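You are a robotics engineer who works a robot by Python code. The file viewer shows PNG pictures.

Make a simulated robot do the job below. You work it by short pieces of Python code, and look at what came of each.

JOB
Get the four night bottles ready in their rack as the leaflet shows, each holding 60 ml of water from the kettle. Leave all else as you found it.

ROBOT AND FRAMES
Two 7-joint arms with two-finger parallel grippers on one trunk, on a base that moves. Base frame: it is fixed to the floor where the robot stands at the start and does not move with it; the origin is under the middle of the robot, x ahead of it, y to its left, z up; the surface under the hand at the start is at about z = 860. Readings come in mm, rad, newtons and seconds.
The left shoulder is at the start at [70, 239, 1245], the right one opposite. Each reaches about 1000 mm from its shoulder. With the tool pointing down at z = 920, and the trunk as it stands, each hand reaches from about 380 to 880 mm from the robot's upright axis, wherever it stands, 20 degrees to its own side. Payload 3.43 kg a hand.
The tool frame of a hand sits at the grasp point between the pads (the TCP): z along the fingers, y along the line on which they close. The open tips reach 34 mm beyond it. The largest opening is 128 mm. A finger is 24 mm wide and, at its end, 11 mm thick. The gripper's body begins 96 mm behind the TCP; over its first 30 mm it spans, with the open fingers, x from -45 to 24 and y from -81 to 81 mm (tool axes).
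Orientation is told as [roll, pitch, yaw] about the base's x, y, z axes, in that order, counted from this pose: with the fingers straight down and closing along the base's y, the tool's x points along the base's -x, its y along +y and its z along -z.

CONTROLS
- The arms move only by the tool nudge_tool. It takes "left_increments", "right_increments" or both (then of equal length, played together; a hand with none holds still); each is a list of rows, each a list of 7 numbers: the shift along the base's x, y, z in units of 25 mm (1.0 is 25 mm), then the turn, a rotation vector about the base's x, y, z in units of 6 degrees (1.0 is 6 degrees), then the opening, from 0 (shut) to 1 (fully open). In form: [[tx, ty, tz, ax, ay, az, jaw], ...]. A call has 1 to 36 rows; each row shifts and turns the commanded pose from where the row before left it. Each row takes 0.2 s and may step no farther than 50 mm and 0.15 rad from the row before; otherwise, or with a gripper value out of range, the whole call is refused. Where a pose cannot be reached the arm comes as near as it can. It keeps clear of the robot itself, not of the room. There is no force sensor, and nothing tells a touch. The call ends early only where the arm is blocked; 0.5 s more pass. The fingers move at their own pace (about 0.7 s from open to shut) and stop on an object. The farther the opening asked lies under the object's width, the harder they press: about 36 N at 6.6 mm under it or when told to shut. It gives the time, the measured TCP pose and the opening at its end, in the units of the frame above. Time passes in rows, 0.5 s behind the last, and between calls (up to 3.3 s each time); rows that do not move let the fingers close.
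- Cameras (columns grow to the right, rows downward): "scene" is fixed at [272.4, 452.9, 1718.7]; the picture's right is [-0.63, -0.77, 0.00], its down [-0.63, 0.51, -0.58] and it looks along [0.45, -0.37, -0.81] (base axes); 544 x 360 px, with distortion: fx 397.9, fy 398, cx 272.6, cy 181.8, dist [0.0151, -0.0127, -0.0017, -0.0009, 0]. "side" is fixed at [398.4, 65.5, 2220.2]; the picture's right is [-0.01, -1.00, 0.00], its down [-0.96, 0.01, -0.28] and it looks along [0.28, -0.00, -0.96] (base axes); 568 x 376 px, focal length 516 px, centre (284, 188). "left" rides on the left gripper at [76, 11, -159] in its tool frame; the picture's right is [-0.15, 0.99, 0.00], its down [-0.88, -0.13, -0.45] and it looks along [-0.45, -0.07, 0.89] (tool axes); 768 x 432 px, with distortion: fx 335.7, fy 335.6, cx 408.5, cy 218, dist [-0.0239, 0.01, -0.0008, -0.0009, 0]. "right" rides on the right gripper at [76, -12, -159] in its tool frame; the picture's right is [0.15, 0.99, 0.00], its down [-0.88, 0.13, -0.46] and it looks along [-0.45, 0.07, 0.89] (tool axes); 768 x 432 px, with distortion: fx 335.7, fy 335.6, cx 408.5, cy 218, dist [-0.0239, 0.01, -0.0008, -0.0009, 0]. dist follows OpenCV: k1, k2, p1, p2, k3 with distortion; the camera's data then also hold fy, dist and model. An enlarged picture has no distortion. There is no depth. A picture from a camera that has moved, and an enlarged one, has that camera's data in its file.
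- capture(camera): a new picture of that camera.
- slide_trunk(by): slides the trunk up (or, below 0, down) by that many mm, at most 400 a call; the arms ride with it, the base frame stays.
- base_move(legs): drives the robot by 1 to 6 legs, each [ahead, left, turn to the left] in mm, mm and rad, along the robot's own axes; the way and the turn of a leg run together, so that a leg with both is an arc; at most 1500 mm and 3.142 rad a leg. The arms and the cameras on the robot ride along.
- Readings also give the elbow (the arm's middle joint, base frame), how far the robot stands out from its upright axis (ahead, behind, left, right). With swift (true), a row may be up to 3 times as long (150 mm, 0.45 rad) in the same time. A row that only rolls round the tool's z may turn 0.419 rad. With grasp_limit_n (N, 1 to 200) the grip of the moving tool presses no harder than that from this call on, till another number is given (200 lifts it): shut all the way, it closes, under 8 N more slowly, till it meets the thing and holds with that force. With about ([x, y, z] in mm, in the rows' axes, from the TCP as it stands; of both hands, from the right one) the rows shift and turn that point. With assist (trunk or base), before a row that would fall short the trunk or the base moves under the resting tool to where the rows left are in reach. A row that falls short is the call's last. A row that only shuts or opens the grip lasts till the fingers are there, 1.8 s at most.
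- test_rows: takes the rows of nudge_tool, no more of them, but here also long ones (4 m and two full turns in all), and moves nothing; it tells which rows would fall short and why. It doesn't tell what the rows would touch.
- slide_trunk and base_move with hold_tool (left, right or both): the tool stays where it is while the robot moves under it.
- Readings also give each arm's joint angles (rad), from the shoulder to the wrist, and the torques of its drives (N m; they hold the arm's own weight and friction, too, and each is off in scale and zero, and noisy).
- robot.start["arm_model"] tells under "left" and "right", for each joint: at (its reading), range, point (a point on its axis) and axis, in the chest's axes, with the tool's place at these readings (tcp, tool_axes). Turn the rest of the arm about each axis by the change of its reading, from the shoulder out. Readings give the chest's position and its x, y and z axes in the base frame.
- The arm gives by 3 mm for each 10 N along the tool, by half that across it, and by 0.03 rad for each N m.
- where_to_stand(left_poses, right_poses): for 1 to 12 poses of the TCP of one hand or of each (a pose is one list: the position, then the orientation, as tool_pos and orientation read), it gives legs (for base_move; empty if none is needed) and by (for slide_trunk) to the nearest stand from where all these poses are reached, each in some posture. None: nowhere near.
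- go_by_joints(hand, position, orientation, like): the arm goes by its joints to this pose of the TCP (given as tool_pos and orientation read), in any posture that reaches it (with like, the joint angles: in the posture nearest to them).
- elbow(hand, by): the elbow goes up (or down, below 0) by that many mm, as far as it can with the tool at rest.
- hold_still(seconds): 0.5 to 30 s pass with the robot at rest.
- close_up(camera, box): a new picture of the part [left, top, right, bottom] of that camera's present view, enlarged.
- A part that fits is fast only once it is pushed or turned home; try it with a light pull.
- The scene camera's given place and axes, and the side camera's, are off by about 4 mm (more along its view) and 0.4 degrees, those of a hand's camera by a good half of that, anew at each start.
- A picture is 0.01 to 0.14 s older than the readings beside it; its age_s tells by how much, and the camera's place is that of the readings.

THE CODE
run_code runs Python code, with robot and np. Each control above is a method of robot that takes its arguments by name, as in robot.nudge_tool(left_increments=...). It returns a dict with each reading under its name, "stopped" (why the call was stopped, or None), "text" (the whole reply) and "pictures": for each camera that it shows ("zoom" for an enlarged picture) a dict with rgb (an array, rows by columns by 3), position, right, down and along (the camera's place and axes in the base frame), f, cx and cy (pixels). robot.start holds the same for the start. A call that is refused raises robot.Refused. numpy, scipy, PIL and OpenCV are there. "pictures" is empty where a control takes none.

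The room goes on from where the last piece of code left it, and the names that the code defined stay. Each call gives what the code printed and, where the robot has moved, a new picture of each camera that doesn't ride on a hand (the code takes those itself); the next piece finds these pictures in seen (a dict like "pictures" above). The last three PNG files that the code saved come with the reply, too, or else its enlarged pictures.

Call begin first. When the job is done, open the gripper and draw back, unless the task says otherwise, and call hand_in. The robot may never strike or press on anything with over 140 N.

Request:
begin()

```text
The code runs in /workdir/runs/start0.
clock: 0.0
left_tool_pos: [519.3, 488.3, 1145.9]
left_orientation: [-0.001, -0.001, 0.001]
left_grip_width: 128.2
left_joint angles: [-0.483, 2.091, 0.461, 1.813, 1.998, -1.389, 0.445]
left_joint torques: [11.14, 21.91, 5.41, -3.57, -0.16, -0.15, 0.1]
left_elbow: [202.4, 605.8, 1432.6]
right_tool_pos: [516.9, -78.2, 1131.7]
right_orientation: [-0.001, 0.0, 0.0]
right_grip_width: 128.2
right_joint angles: [2.084, 0.452, -1.876, 1.958, -1.166, 1.347, -1.752]
right_joint torques: [24.32, -0.53, 8.26, -2.81, 0.02, 0.02, 0.07]
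right_elbow: [422.4, -397.8, 1431.1]
trunk travel left (down, up): [-725.0, 215.0]
robot x, y, heading: [3.6, 0.2, 0.004]
stands out: [571.0, 299.0, 691.0, 471.0]
chest position: [5.3, 1.0, 1244.1]
chest axes: [[1.0, 0.0, -0.0036], [0.0, 1.0, -0.0013], [0.0036, 0.0013, 1.0]]
at 0 s; pictures: scene, side
```

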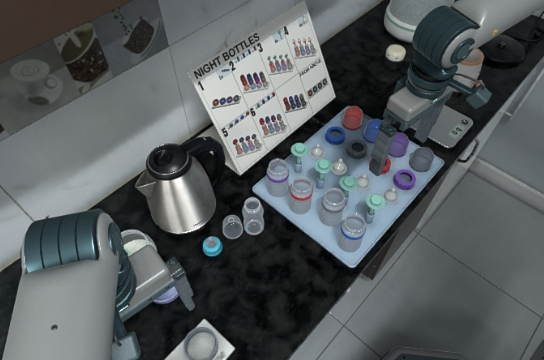

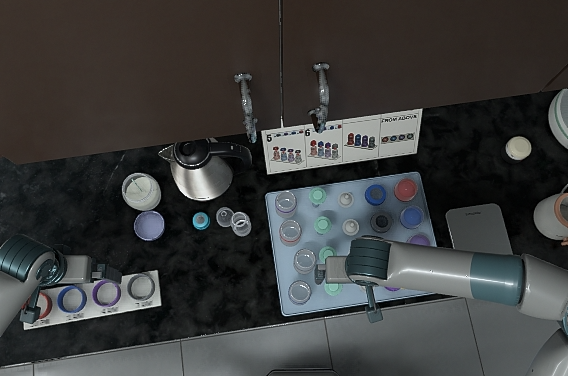

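```python
from PIL import Image
import json
print(robot.start.keys())
r=robot.close_up(camera="scene", box=[180,0,350,180])
z=r['pictures']['zoom']
print(r['text'])
print(z['rgb'].shape)
Image.fromarray(z['rgb']).save('a.png')
r=robot.close_up(camera="scene", box=[240,90,460,280])
Image.fromarray(r['pictures']['zoom']['rgb']).save('b.png')
r=robot.close_up(camera="side", box=[0,130,280,340])
Image.fromarray(r['pictures']['zoom']['rgb']).save('c.png')
```

```text
dict_keys(['stopped', 'text', 'clock', 'left_tool_pos', 'left_orientation', 'left_grip_width', 'left_joint angles', 'left_joint torques', 'left_elbow', 'right_tool_pos', 'right_orientation', 'right_grip_width', 'right_joint angles', 'right_joint torques', 'right_elbow', 'trunk travel left (down, up)', 'robot x, y, heading', 'stands out', 'chest position', 'chest axes', 'pictures', 'arm_model'])
2.00 times; it has an f, cx and cy of its own
(358, 544, 3)
at 0 s; pictures: a.png, b.png, c.png
```

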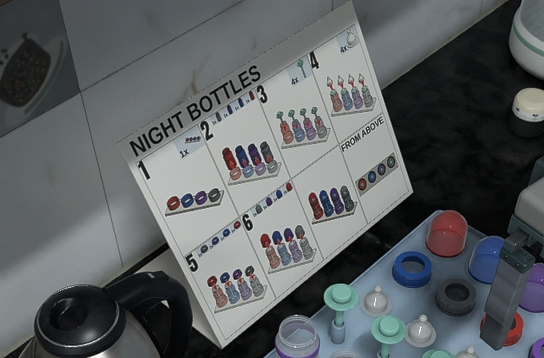

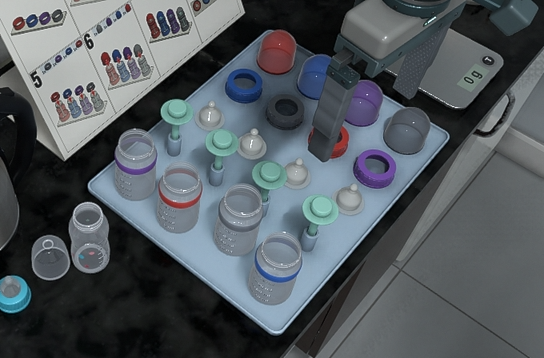

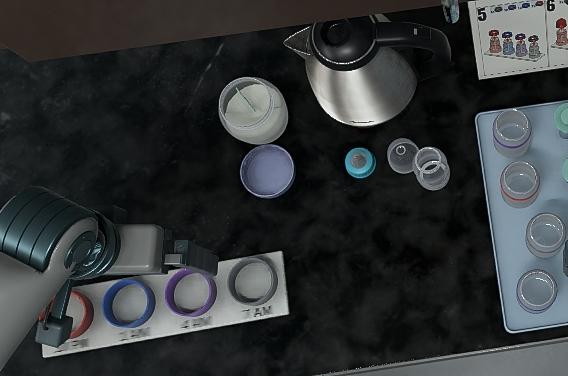

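```python
def save(r,name,key='zoom',scale=1):
    im=Image.fromarray(r['pictures'][key]['rgb'])
    if scale!=1: im=im.resize((int(im.width*scale),int(im.height*scale)),Image.LANCZOS)
    im.save(name)
r=robot.close_up(camera="scene", box=[185,40,275,130]); save(r,'a.png',scale=2)
r=robot.capture(camera="left"); save(r,'b.png','left'); print({k:v for k,v in r['pictures']['left'].items() if k!='rgb'})
r=robot.capture(camera="right"); save(r,'c.png','right')
print(json.dumps(robot.start['arm_model'],default=str))
import time
```

```text
{'position': array([ 443. ,  500.5, 1305.2]), 'right': array([ 0.1473,  0.9891, -0.0013]), 'down': array([ 0.8806, -0.1306,  0.4557]), 'along': array([ 0.4505, -0.0683, -0.8901]), 'f': 335.7, 'cx': 408.5, 'cy': 218.0, 'fy': 335.6, 'dist': array([-0.0239,  0.01  , -0.0008, -0.0009,  0.    ]), 'model': 'radial', 'age_s': 0.016}
{"left": {"at": [-0.48293, 2.0916, 0.46129, 1.81375, 1.99893, -1.38963, 0.44576], "range": [[-1.15192, 2.96706], [-0.40143, 2.56563], [-2.56563, 2.56563], [0.03491, 2.51327], [-2.86234, 2.86234], [-2.00713, 2.00713], [-3.00197, 3.00197]], "point": [[65.5, 161.6, 0.8], [65.5, 237.8, 0.9], [95.0, 349.2, 57.8], [195.6, 601.9, 188.2], [306.2, 582.0, 182.8], [509.7, 485.1, 142.7], [510.0, 485.2, 87.7]], "axis": [[0.0, -1.0, -0.0013], [0.8873, 0.0006, -0.4612], [-0.2295, -0.8669, -0.4426], [0.0366, 0.4467, -0.8939], [-0.8889, 0.4234, 0.1752], [-0.4307, -0.9025, -0.0043], [-0.0064, -0.0017, 1.0]], "slides": [false, false, false, false, false, false, false], "tcp": [511.2, 485.5, -93.3], "tool_axes": [[-1.0, -0.0004, -0.0064], [-0.0004, 1.0, 0.0017], [0.0064, 0.0017, -1.0]]}, "right": {"at": [2.08427, 0.45221, -1.87675, 1.95826, -1.16553, 1.34757, -1.75161], "range": [[-1.15192, 2.96706], [-0.40143, 2.56563], [-2.56563, 2.56563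], [0.03491, 2.51327], [-2.86234, 2.86234], [-2.00713, 2.00713], [-3.00197, 3.00197]], "point": [[65.5, -165.0, 0.4], [65.5, -241.1, 0.3], [166.0, -297.3, 57.4], [417.2, -400.6, 188.7], [466.2, -299.8, 178.0], [506.9, -80.2, 127.9], [507.3, -80.1, 72.9]], "axis": [[0.0, -1.0, -0.0013], [0.4944, 0.0012, -0.8692], [0.7819, -0.4375, 0.4441], [-0.357, 0.2698, 0.8943], [0.1777, 0.9595, -0.2185], [-0.9835, 0.1807, -0.0063], [0.0068, 0.0017, -1.0]], "slides": [false, false, false, false, false, false, false], "tcp": [508.5, -79.8, -108.1], "tool_axes": [[-1.0, 0.0009, -0.0068], [0.0009, 1.0, 0.0018], [0.0068, 0.0017, -1.0]]}}
at 0 s; pictures: a.png, b.png, c.png
```

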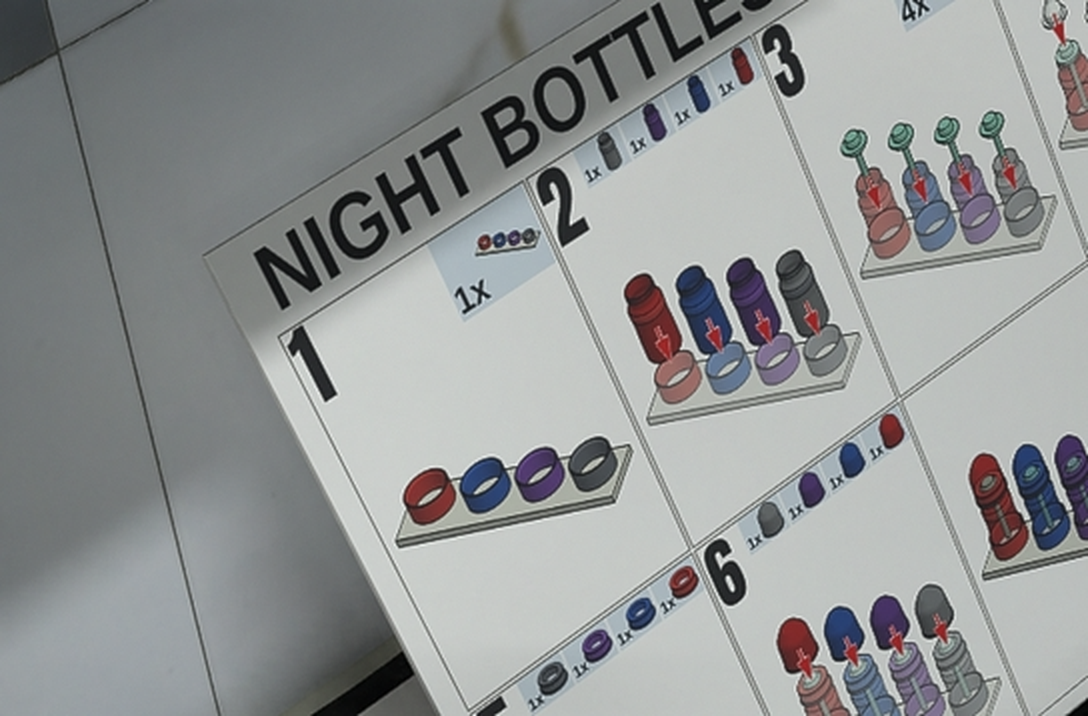

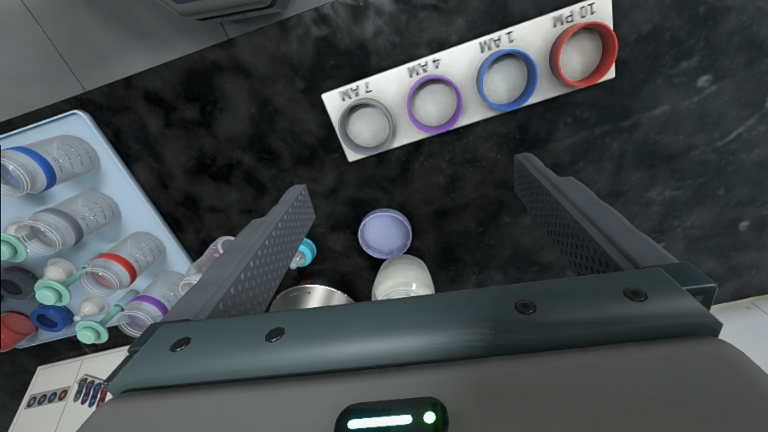

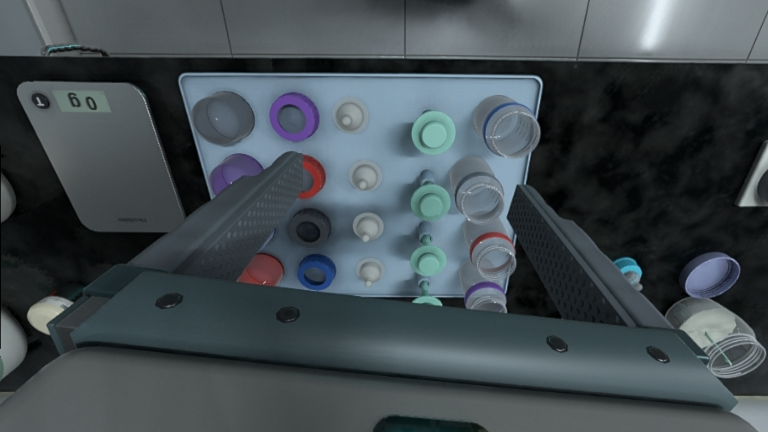

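```python
r=robot.close_up(camera="scene", box=[245,10,335,80]); save(r,'a.png',scale=2)
r=robot.close_up(camera="scene", box=[215,100,305,170]); save(r,'b.png',scale=2)
r=robot.close_up(camera="scene", box=[265,60,345,125]); save(r,'c.png',scale=2)
```

```text
at 0 s; pictures: a.png, b.png, c.png
```

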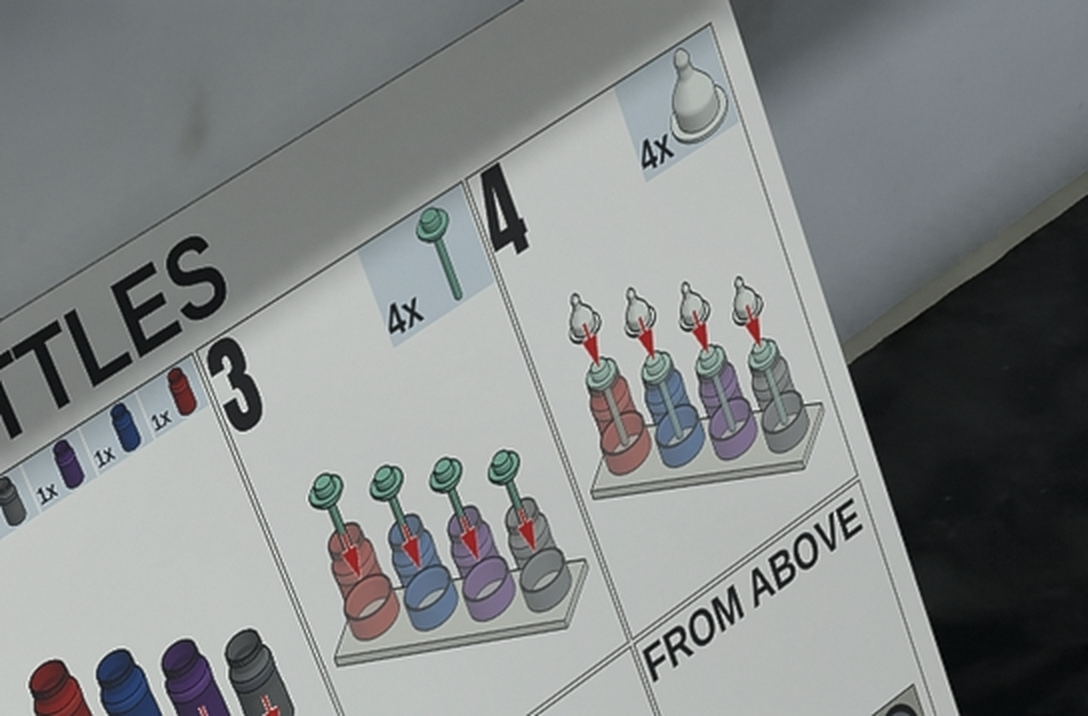

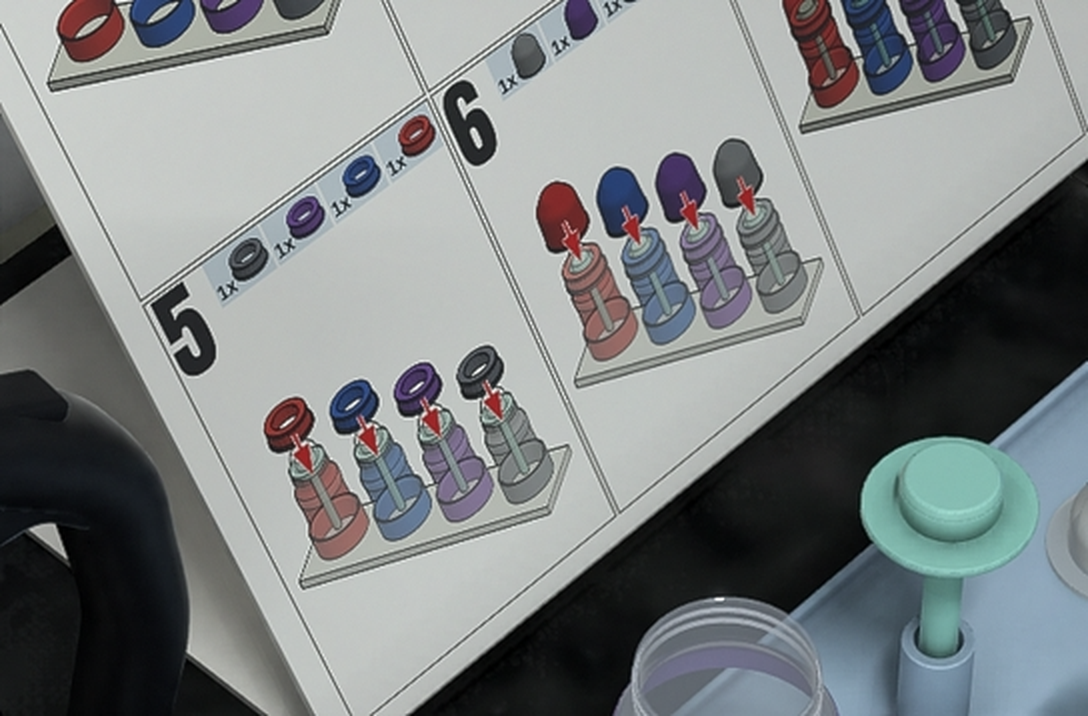

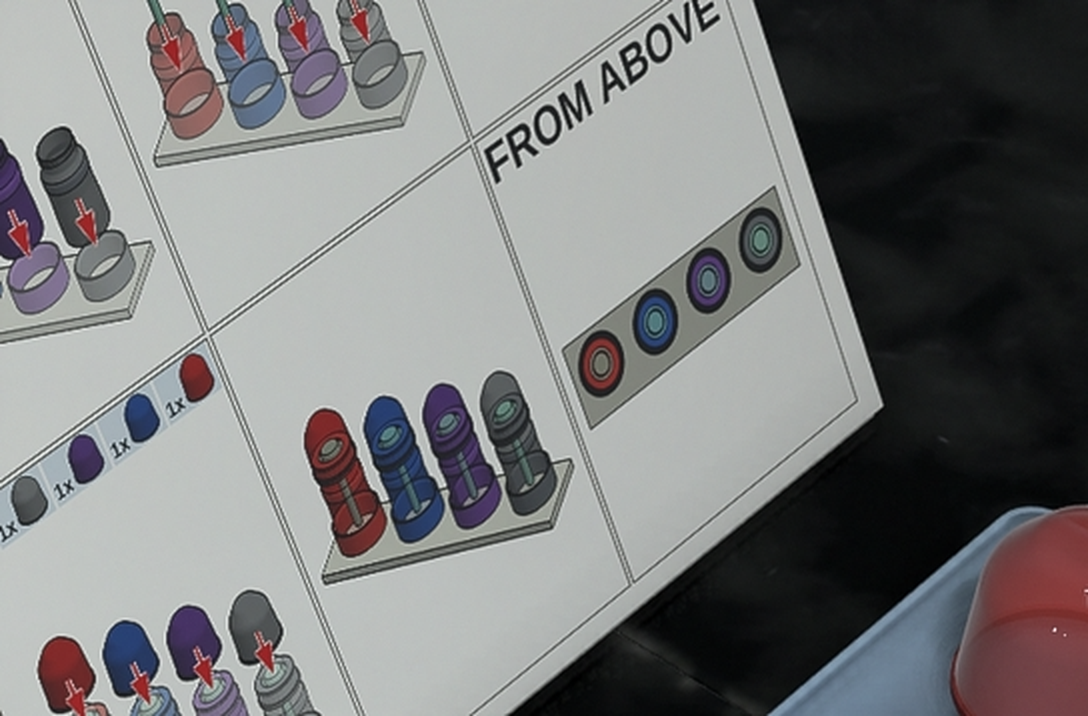

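```python
r=robot.close_up(camera="side", box=[255,105,350,180]); save(r,'a.png',scale=2)
r=robot.close_up(camera="side", box=[335,100,430,170]); save(r,'b.png',scale=2)
r=robot.close_up(camera="side", box=[150,120,270,240]); save(r,'c.png',scale=2)
```

```text
at 0 s; pictures: a.png, b.png, c.png
```

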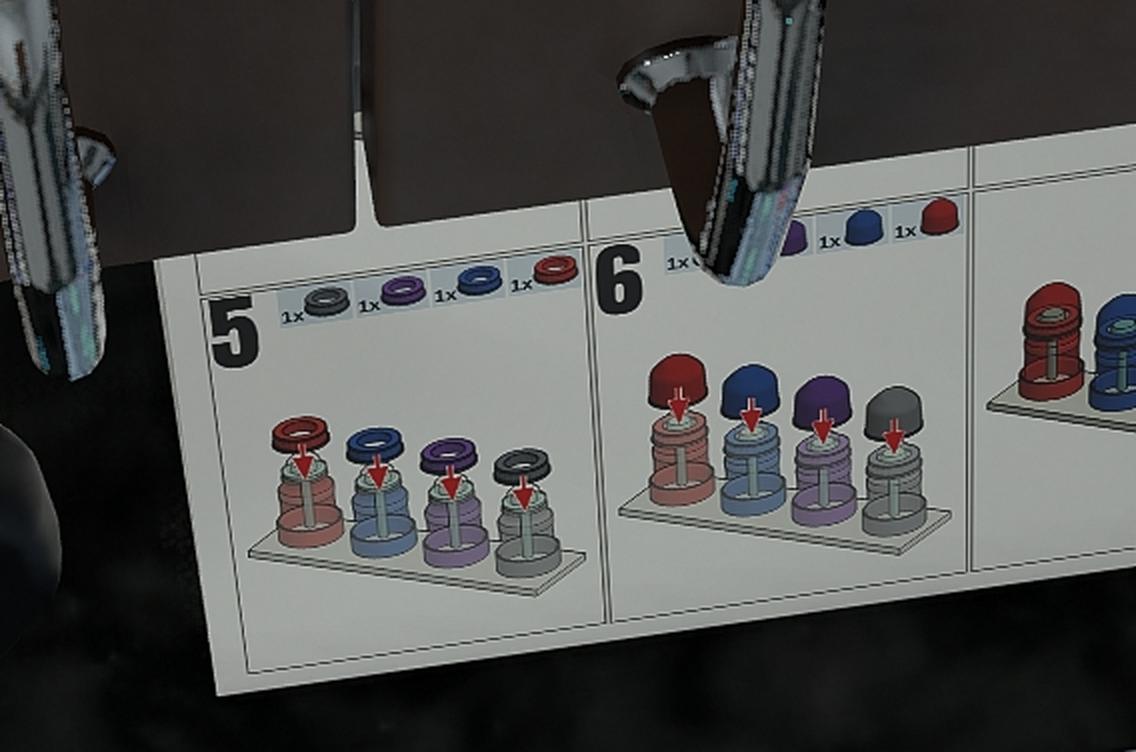

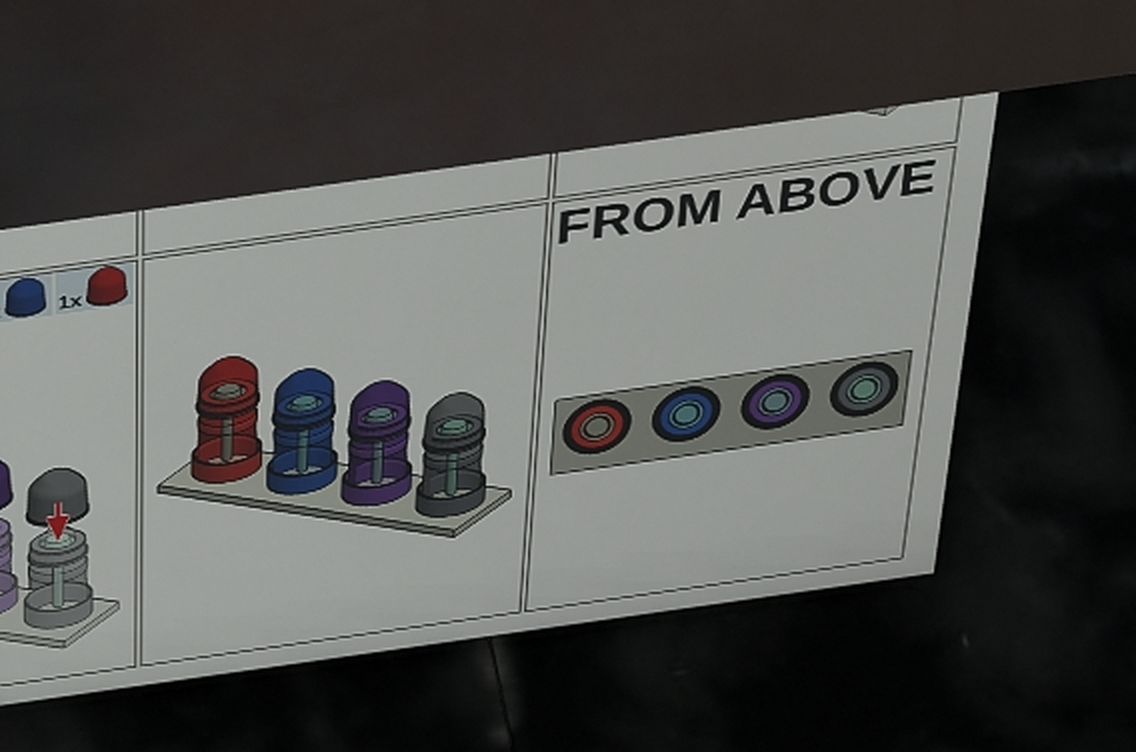

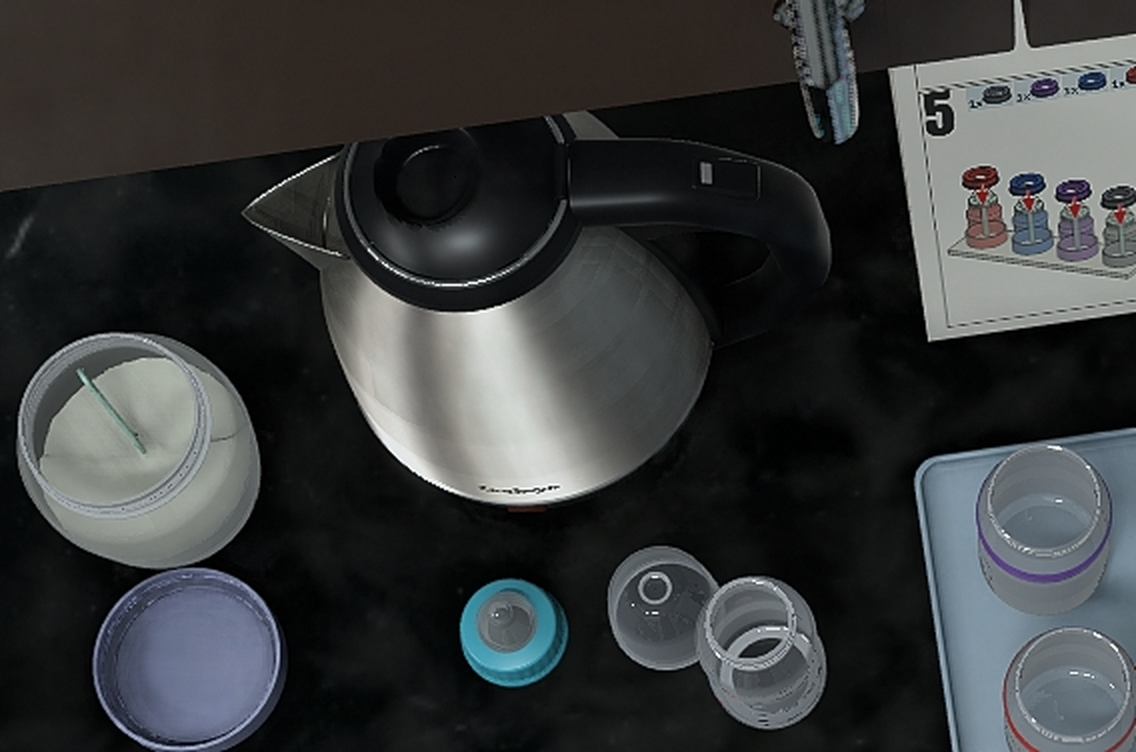

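```python
import cv2
from scipy.spatial.transform import Rotation as Rot
from PIL import ImageDraw
np.set_printoptions(precision=2,suppress=True,linewidth=160)
def K(c): return np.array([[c['f'],0,c['cx']],[0,c.get('fy',c['f']),c['cy']],[0,0,1.]])
def D(c): return np.array(c['dist'],float) if c.get('dist') is not None else np.zeros(5)
def RC(c):
    M=np.array([c['right'],c['down'],c['along']],float)
    u,s,vt=np.linalg.svd(M); return u@vt
def ray(c,uv):
    p=cv2.undistortPoints(np.array([[uv]],float),K(c),D(c))[0,0]
    d=RC(c).T@np.array([p[0],p[1],1.]); return d/np.linalg.norm(d)
def hit(c,uv,z):
    d=ray(c,uv); o=np.array(c['position']); return o+d*(z-o[2])/d[2]
def proj(c,P):
    P=np.atleast_2d(np.array(P,float)); q=(P-np.array(c['position']))@RC(c).T
    uv,_=cv2.projectPoints(q,np.zeros(3),np.zeros(3),K(c),D(c)); return uv[:,0,:]
def tri(obs):
    A=np.zeros((3,3));b=np.zeros(3)
    for c,uv in obs:
        d=ray(c,uv);M=np.eye(3)-np.outer(d,d);A+=M;b+=M@np.array(c['position'])
    P=np.linalg.solve(A,b)
    return P,[np.round(proj(c,P)[0]-uv,1) for c,uv in obs]
def cap(cam): return robot.capture(camera=cam)['pictures'][cam]
def zoom(cam,box): return robot.close_up(camera=cam,box=[int(b) for b in box])['pictures']['zoom']
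def show(c,name,scale=1):
    im=Image.fromarray(c['rgb'] if isinstance(c,dict) else c)
    if scale!=1: im=im.resize((int(im.width*scale),int(im.height*scale)),Image.LANCZOS)
    im.save(name)
S0=cap('scene');D0=cap('side');L0=cap('left');R0=cap('right')
for n,c in (('scene',S0),('side',D0)): print(n,{k:v for k,v in c.items() if k!='rgb'})
print('tray corners', [hit(D0,p,865) for p in [(265,192),(419,171),(283,317)]])
print('counter edge', [hit(D0,p,860) for p in [(60,360),(300,320)]])
print('rack',[hit(D0,p,870) for p in [(160,305),(157,271),(22,330)]])
print('scale',[hit(D0,p,875) for p in [(446,210),(498,204)]],[hit(R0,p,875) for p in [(15,82),(140,84),(80,230),(186,230)]])
print('kettle lid',tri([(S0,(166,158)),(D0,(195,149))]))
print('kettle spout',tri([(S0,(137,186)),(D0,(159,154))]))
print('blue bottle mouth',tri([(S0,(353,226)),(D0,(301,290)),(R0,(512,132))]))
print('grey ring',tri([(S0,(201,343)),(D0,(141,286)),(L0,(366,125))]))
print('cupboard handle',tri([(S0,(0,0)),(D0,(250,140))]))
```

```text
scene {'position': array([ 272.4,  452.9, 1718.7]), 'right': array([-0.63, -0.77,  0.  ]), 'down': array([-0.63,  0.51, -0.58]), 'along': array([ 0.45, -0.37, -0.81]), 'f': 397.9, 'cx': 272.6, 'cy': 181.8, 'fy': 398.0, 'dist': array([ 0.02, -0.01, -0.  , -0.  ,  0.  ]), 'model': 'radial', 'age_s': 0.088}
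side {'position': array([ 398.4,   65.5, 2220.2]), 'right': array([-0.01, -1.  ,  0.  ]), 'down': array([-0.96,  0.01, -0.28]), 'along': array([ 0.28, -0.  , -0.96]), 'f': 516.5, 'cx': 284.0, 'cy': 188.0, 'age_s': 0.093}
tray corners [array([780.22, 114.11, 865.  ]), array([ 836.82, -310.51,  865.  ]), array([449.04,  67.65, 865.  ])]
counter edge [array([349.53, 626.09, 860.  ]), array([441.42,  24.32, 860.  ])]
rack [array([481.25, 381.55, 870.  ]), array([567.75, 394.39, 870.  ]), array([422.57, 725.82, 870.  ])]
scale [array([ 723.24, -371.14,  875.  ]), array([ 738.63, -512.47,  875.  ])] [array([ 544.32, -535.66,  875.  ]), array([ 525.06, -392.58,  875.  ]), array([ 741.44, -521.06,  875.  ]), array([ 718.61, -369.04,  875.  ])]
kettle lid (array([ 844.27,  281.47, 1039.76]), [array([1.9, 0.5]), array([-1.2, -1.2])])
kettle spout (array([ 833.42,  367.98, 1025.23]), [array([-0.5, -0.1]), array([0.3, 0.3])])
blue bottle mouth (array([506.22,  28.41, 929.88]), [array([-0.8, -2.1]), array([-2.3,  1.9]), array([-4.2, -0.8])])
grey ring (array([526.67, 433.73, 865.7 ]), [array([ 0.1, -0.5]), array([0.2, 1.3]), array([1.4, 1.8])])
cupboard handle (array([ 712.68,  269.5 , 1486.06]), [array([152.4, -24.9]), array([-100.7,  -14.5])])
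at 0 s; pictures: none, as the robot has not moved
```

```python
np.set_printoptions(precision=3,suppress=True,linewidth=160)
RD=np.diag([-1.,1,-1])
ST=dict(robot.start)
def upd(r):
    global ST
    if 'left_tool_pos' in r: ST=r
    if r.get('stopped'): print('STOPPED:',r['stopped'])
    return r
def o2R(o): return Rot.from_euler('xyz',o).as_matrix()@RD
def R2o(R): return Rot.from_matrix(R@RD).as_euler('xyz')
def Rz(d): return Rot.from_euler('z',d,degrees=True).as_matrix()
def Ry(d): return Rot.from_euler('y',d,degrees=True).as_matrix()
def Rx(d): return Rot.from_euler('x',d,degrees=True).as_matrix()
def pose(h): return np.array(ST[h+'_tool_pos'],float),o2R(ST[h+'_orientation'])
JAW={'left':1.0,'right':1.0}
def mkrows(p0,R0,p1,R1,jaw,step=30,astep=6,ease=True):
    rv=Rot.from_matrix(R1@R0.T).as_rotvec(); d=np.array(p1,float)-p0
    n=max(1,int(np.ceil(max(np.linalg.norm(d)/step,np.degrees(np.linalg.norm(rv))/astep))))
    w=np.ones(n)
    if ease and n>=2: w=np.r_[0.5,np.ones(n-1),0.5]
    w=w/w.sum()
    return [list(np.r_[d*k/25,np.degrees(rv)*k/6,jaw]) for k in w]
def path_rows(h,wps,step=30,astep=6,jaw=None):
    p,R=pose(h); rows=[]
    j=JAW[h] if jaw is None else jaw
    for (p1,R1) in wps:
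        p1=p if p1 is None else np.array(p1,float); R1=R if R1 is None else R1
        rows+=mkrows(p,R,p1,R1,j,step,astep); p,R=p1,R1
    return rows
def send(h,rows,**kw):
    for i in range(0,len(rows),36):
        r=upd(robot.nudge_tool(**{h+'_increments':[[float(x) for x in q] for q in rows[i:i+36]]},**kw))
        JAW[h]=rows[min(i+35,len(rows)-1)][6]
        if r.get('stopped'): return r
    return r
def move(h,p=None,R=None,step=30,astep=6,jaw=None,**kw):
    return send(h,path_rows(h,[(p,R)],step,astep,jaw),**kw)
def test(h,wps):
    rows=path_rows(h,wps,step=400,astep=60)
    r=robot.test_rows(**{h+'_increments':[[float(x) for x in q] for q in rows]}); return r['text']
def st(h=None):
    for k in ([h] if h else ['left','right']):
        print(k,np.array(ST[k+'_tool_pos']),np.degrees(ST[k+'_orientation']).round(1),'w',ST[k+'_grip_width'],'elb',ST[k+'_elbow'],'q',ST[k+'_joint angles'])
print(test('left',[([540,488,1180],Ry(-65)@RD)]))
r=move('left',[540,488,1180],Ry(-65)@RD); print(r['text']); print(r['pictures'].keys())
L1=cap('left'); show(L1['rgb'][::-1,::-1],'a.png',1.5)
```

```text
every row is in reach
clock: 3.5
left_tool_pos: [539.0, 486.7, 1181.1]
left_orientation: [-0.008, -1.131, 0.013]
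left_grip_width: 128.2
left_joint angles: [-0.094, 1.197, 0.539, 2.384, 0.934, -1.21, 0.63]
left_joint torques: [5.6, 26.47, 5.14, 2.69, -0.89, 0.6, 0.07]
left_elbow: [84.1, 645.4, 1100.4]
right_tool_pos: [516.9, -78.6, 1131.9]
right_orientation: [-0.001, 0.001, 0.001]
right_grip_width: 128.2
right_joint angles: [2.082, 0.452, -1.878, 1.957, -1.166, 1.349, -1.754]
right_joint torques: [24.44, -0.5, 8.13, -2.72, 0.0, 0.0, 0.08]
right_elbow: [421.3, -398.7, 1431.5]
left joints allow a turn about the tool's z of: [3.84, -2.967]
trunk travel left (down, up): [-725.0, 215.0]
robot x, y, heading: [3.6, 0.2, 0.004]
stands out: [575.0, 299.0, 730.0, 471.0]
chest position: [3.7, 2.0, 1245.3]
chest axes: [[1.0, 0.0, -0.003], [0.0, 1.0, -0.0014], [0.003, 0.0014, 1.0]]
dict_keys([])
at 4 s; pictures: scene, side, a.png
```

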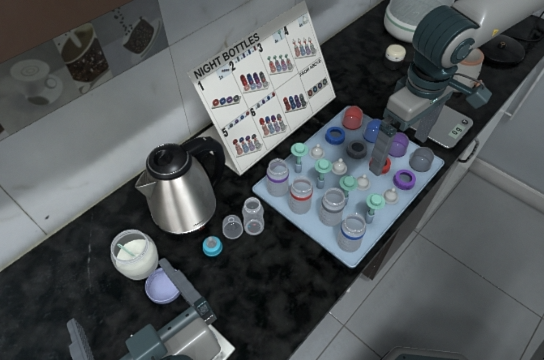

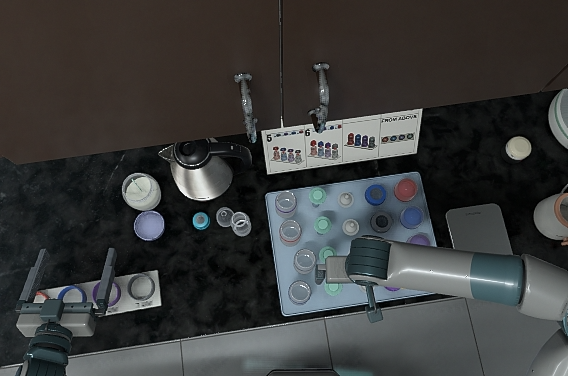

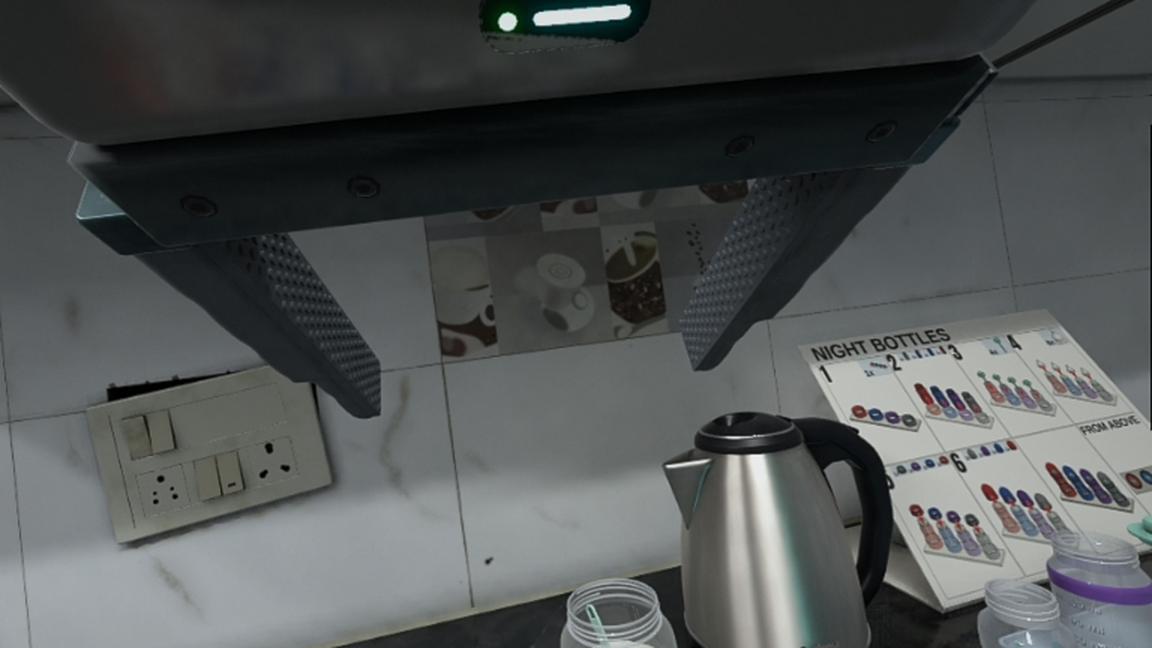

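```python
R=Rz(-10)@Ry(-45)@RD
print(test('left',[([600,330,1120],R)]))
r=move('left',[600,330,1120],R); st()
L2=cap('left'); show(L2['rgb'][::-1,::-1],'a.png',1.5)
uv=proj(L2,[844,260,960])[0]; print(uv)
Z2=zoom('left',[uv[0]-130,max(0,uv[1]-110),uv[0]+130,uv[1]+110]); show(Z2['rgb'][::-1,::-1],'b.png',1.5)
```

```text
every row is in reach
left [ 601.8  330.8 1119.7] [ -0.1 -45.  -10.4] w 128.2 elb [269.0, 595.1, 1106.8] q [0.845, 1.011, -0.471, 2.295, 0.99, -1.58, 0.717]
right [ 517.1  -78.7 1131.8] [-0.1  0.1  0. ] w 128.2 elb [423.8, -397.4, 1431.7] q [2.086, 0.452, -1.876, 1.958, -1.164, 1.349, -1.752]
[397.334 162.632]
at 6 s; pictures: scene, side, a.png, b.png
```

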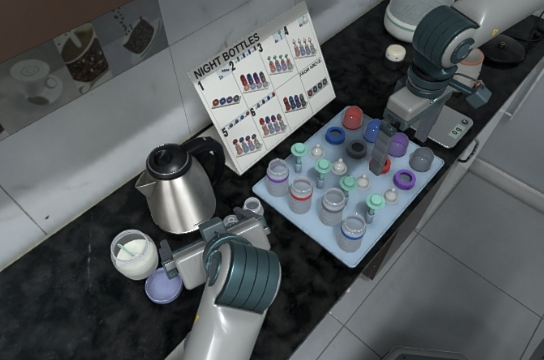

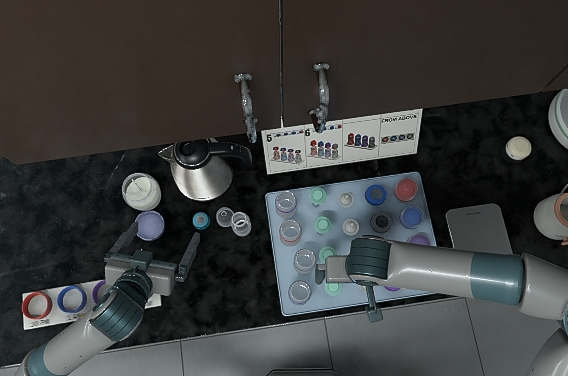

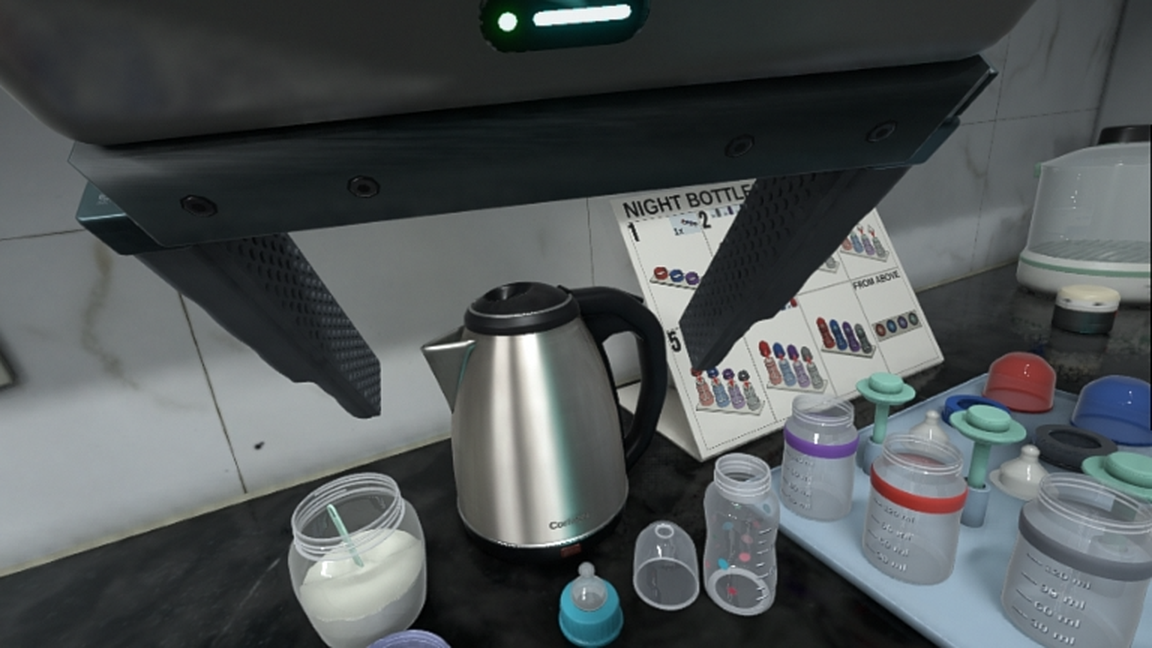

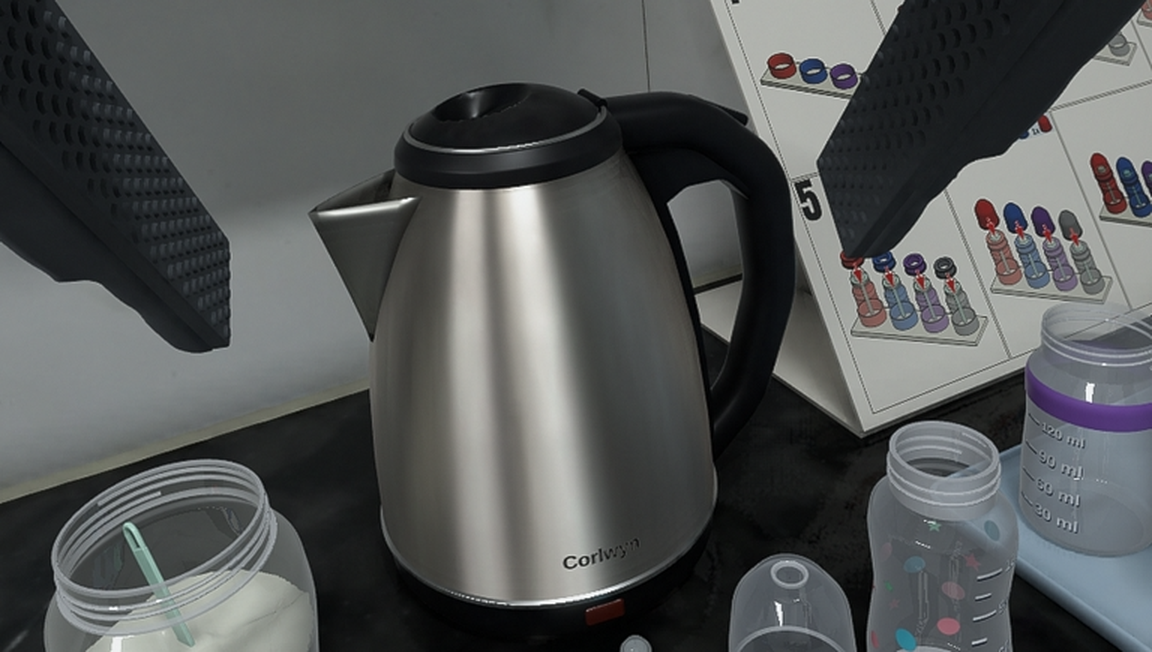

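```python
r=move('right',[520,-300,1135],RD); 
R=Rz(-35)@Ry(-42)@RD
print(test('left',[([470,170,1070],R)]))
r=move('left',[470,170,1070],R); st()
L3=cap('left'); show(L3['rgb'][::-1,::-1],'a.png',1.5)
def zoomat(cam,P,half,name=None,flip=True,scale=1.5,c=None):
    c=c or cap(cam)
    uv=proj(c,P)[0]; H,W=c['rgb'].shape[:2]; hw=half; hh=half*H/W
    x=np.clip(uv[0],hw,W-hw); y=np.clip(uv[1],hh,H-hh)
    z=zoom(cam,[x-hw,y-hh,x+hw,y+hh])
    if name: show(z['rgb'][::-1,::-1] if flip and cam in('left','right') else z['rgb'],name,scale)
    return z
Z3=zoomat('left',[600,20,910],150,'b.png',c=L3)
R1=cap('right'); show(R1['rgb'][::-1,::-1],'c.png',1.5)
```

```text
left hand would fall short: row 1 (row 1: joint 4 at its end (1 is at the shoulder); short by 84.0 mm and 0.175 rad; the last pose is in reach with the trunk moved by -200.0 mm; with assist the robot looks for a place from which the rows are in reach)
left [ 522.1  233.1 1090.1] [  0.2 -43.1 -25.3] w 128.2 elb [284.5, 574.1, 1081.6] q [0.827, 0.937, -0.536, 2.519, 1.045, -1.614, 0.749]
right [ 518.2 -300.3 1137.4] [-0.1  0.1  0. ] w 128.2 elb [307.8, -571.2, 1383.7] q [2.142, 0.942, -1.946, 2.025, -1.239, 1.52, -2.131]
at 11 s; pictures: scene, side, a.png, b.png, c.png
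```

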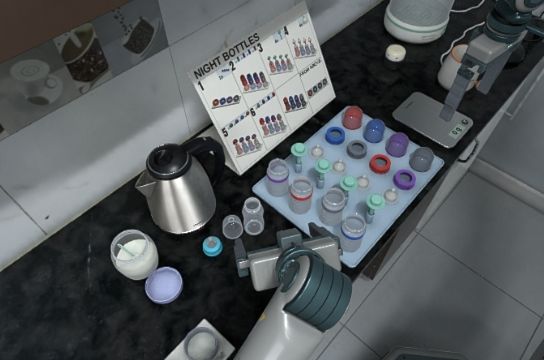

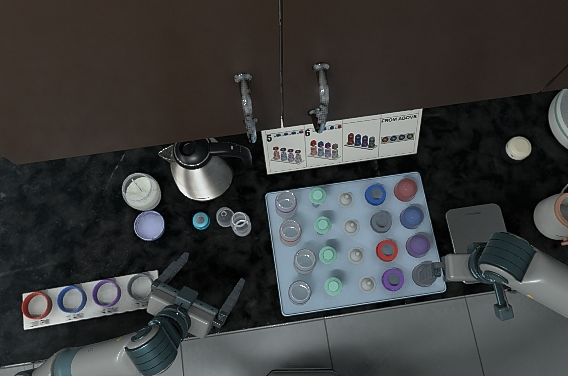

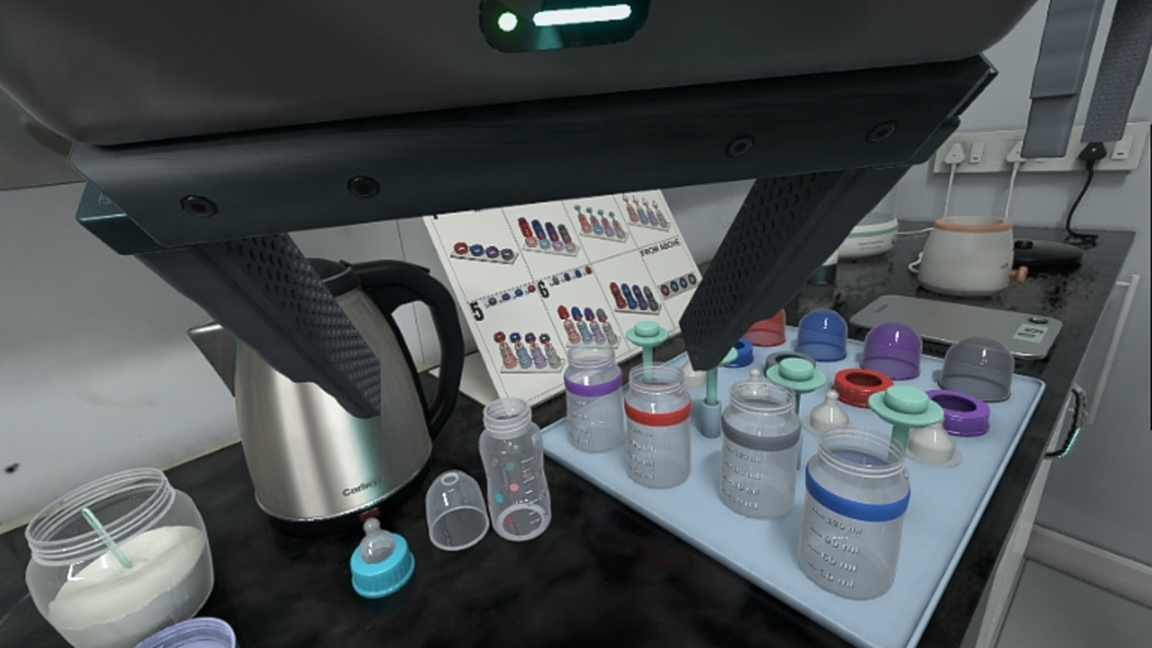

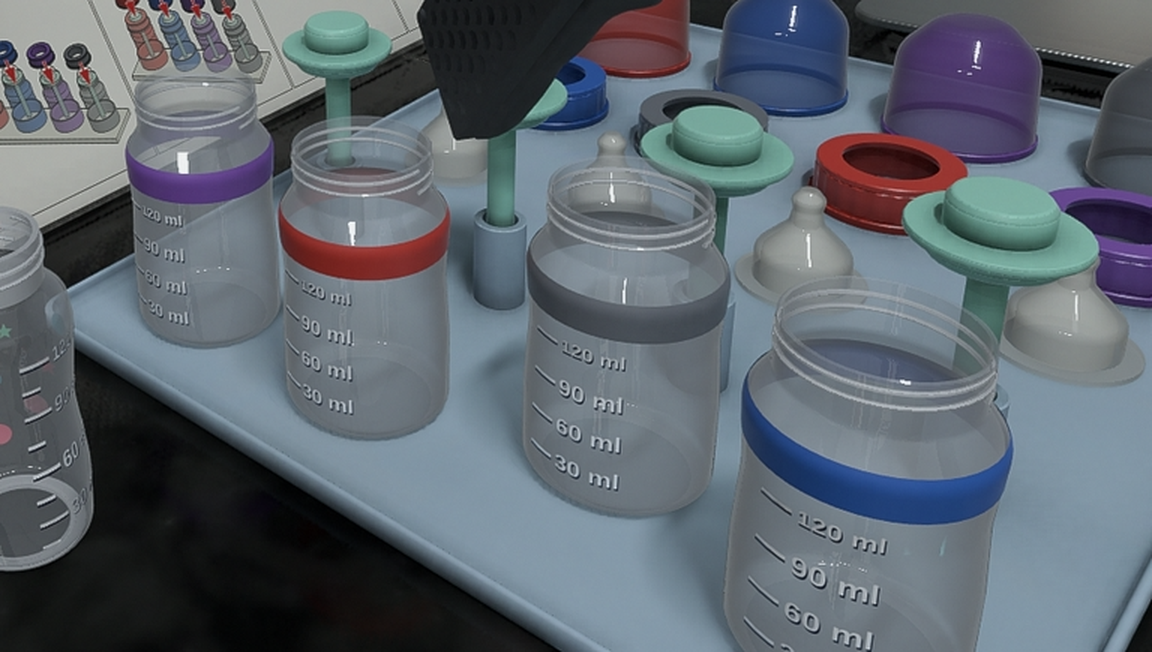

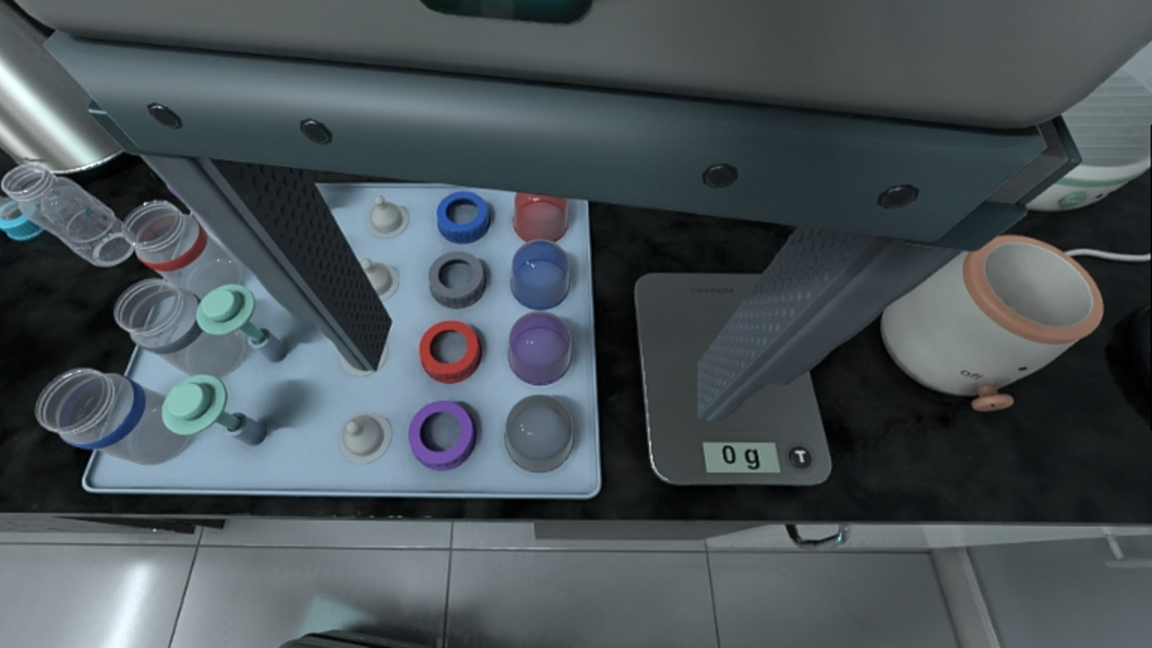

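```python
def perr(h,p,R):
    p1,R1=pose(h); return np.array(p)-p1, np.degrees(Rot.from_matrix(R@R1.T).as_rotvec())
def go(h,p=None,R=None,step=30,astep=6,jaw=None,check=True,tol=6,**kw):
    p0,R0_=pose(h); p=p0 if p is None else np.array(p,float); R=R0_ if R is None else R
    if check:
        t=test(h,[(p,R)])
        if not t.startswith('every row'): raise RuntimeError('unreachable: '+t)
    r=move(h,p,R,step,astep,jaw,**kw)
    e,a=perr(h,p,R)
    if np.linalg.norm(e)>tol or np.linalg.norm(a)>3 or r.get('stopped'): raise RuntimeError(f'fell short {e} {a} '+r['text'])
    return r
go('left',[560,480,1130],RD)
CAL={'left':[],'right':[]}
def calshot(h):
    c=cap(h); CAL[h].append(c)
    for b in ([0,0,400,300],[368,0,768,300]):
        CAL[h].append(zoom(h,b))
    return c
ims=[]
for p,R in [([640,-150,1080],Ry(-25)@RD),([640,-250,1080],Rz(35)@Ry(-35)@RD),([620,-100,1090],Rz(8)@Ry(-50)@RD),([660,-20,1080],Rz(-25)@Ry(-20)@RD),([650,-120,1060],Rz(8)@RD),([600,-150,1070],Rz(60)@RD),([600,-130,1070],Rz(-50)@RD)]:
    try:
        go('right',p,R); ims.append(calshot('right')['rgb'][::-1,::-1])
    except RuntimeError as e: print(p,str(e)[:300])
st()
def sheet(ims,name,cols=2):
    ims=list(ims)
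    while len(ims)%cols: ims.append(np.zeros_like(ims[0]))
    Image.fromarray(np.vstack([np.hstack(ims[i:i+cols]) for i in range(0,len(ims),cols)])).save(name)
sheet(ims,'a.png')
print({k:v for k,v in CAL['right'][-1].items() if k!='rgb'})
```

```text
left [ 561.5  483.  1130.1] [-0.2  0.3  0. ] w 128.2 elb [269.6, 620.1, 1249.3] q [1.538, 1.154, -1.183, 1.703, 1.609, -1.929, 0.553]
right [ 600.2 -129.3 1070.3] [ -0.5  -0.1 -50. ] w 128.2 elb [447.6, -432.0, 1315.7] q [1.772, 0.541, -1.684, 1.763, -1.405, 1.534, -1.063]
{'position': array([ 544. ,  -76.5, 1229.3]), 'right': array([ 0.663,  0.748, -0.008]), 'down': array([ 0.668, -0.588,  0.456]), 'along': array([ 0.337, -0.308, -0.89 ]), 'f': 480.0, 'cx': 178.3, 'cy': 315.3, 'age_s': 0.019}
at 34 s; pictures: scene, side, a.png
```

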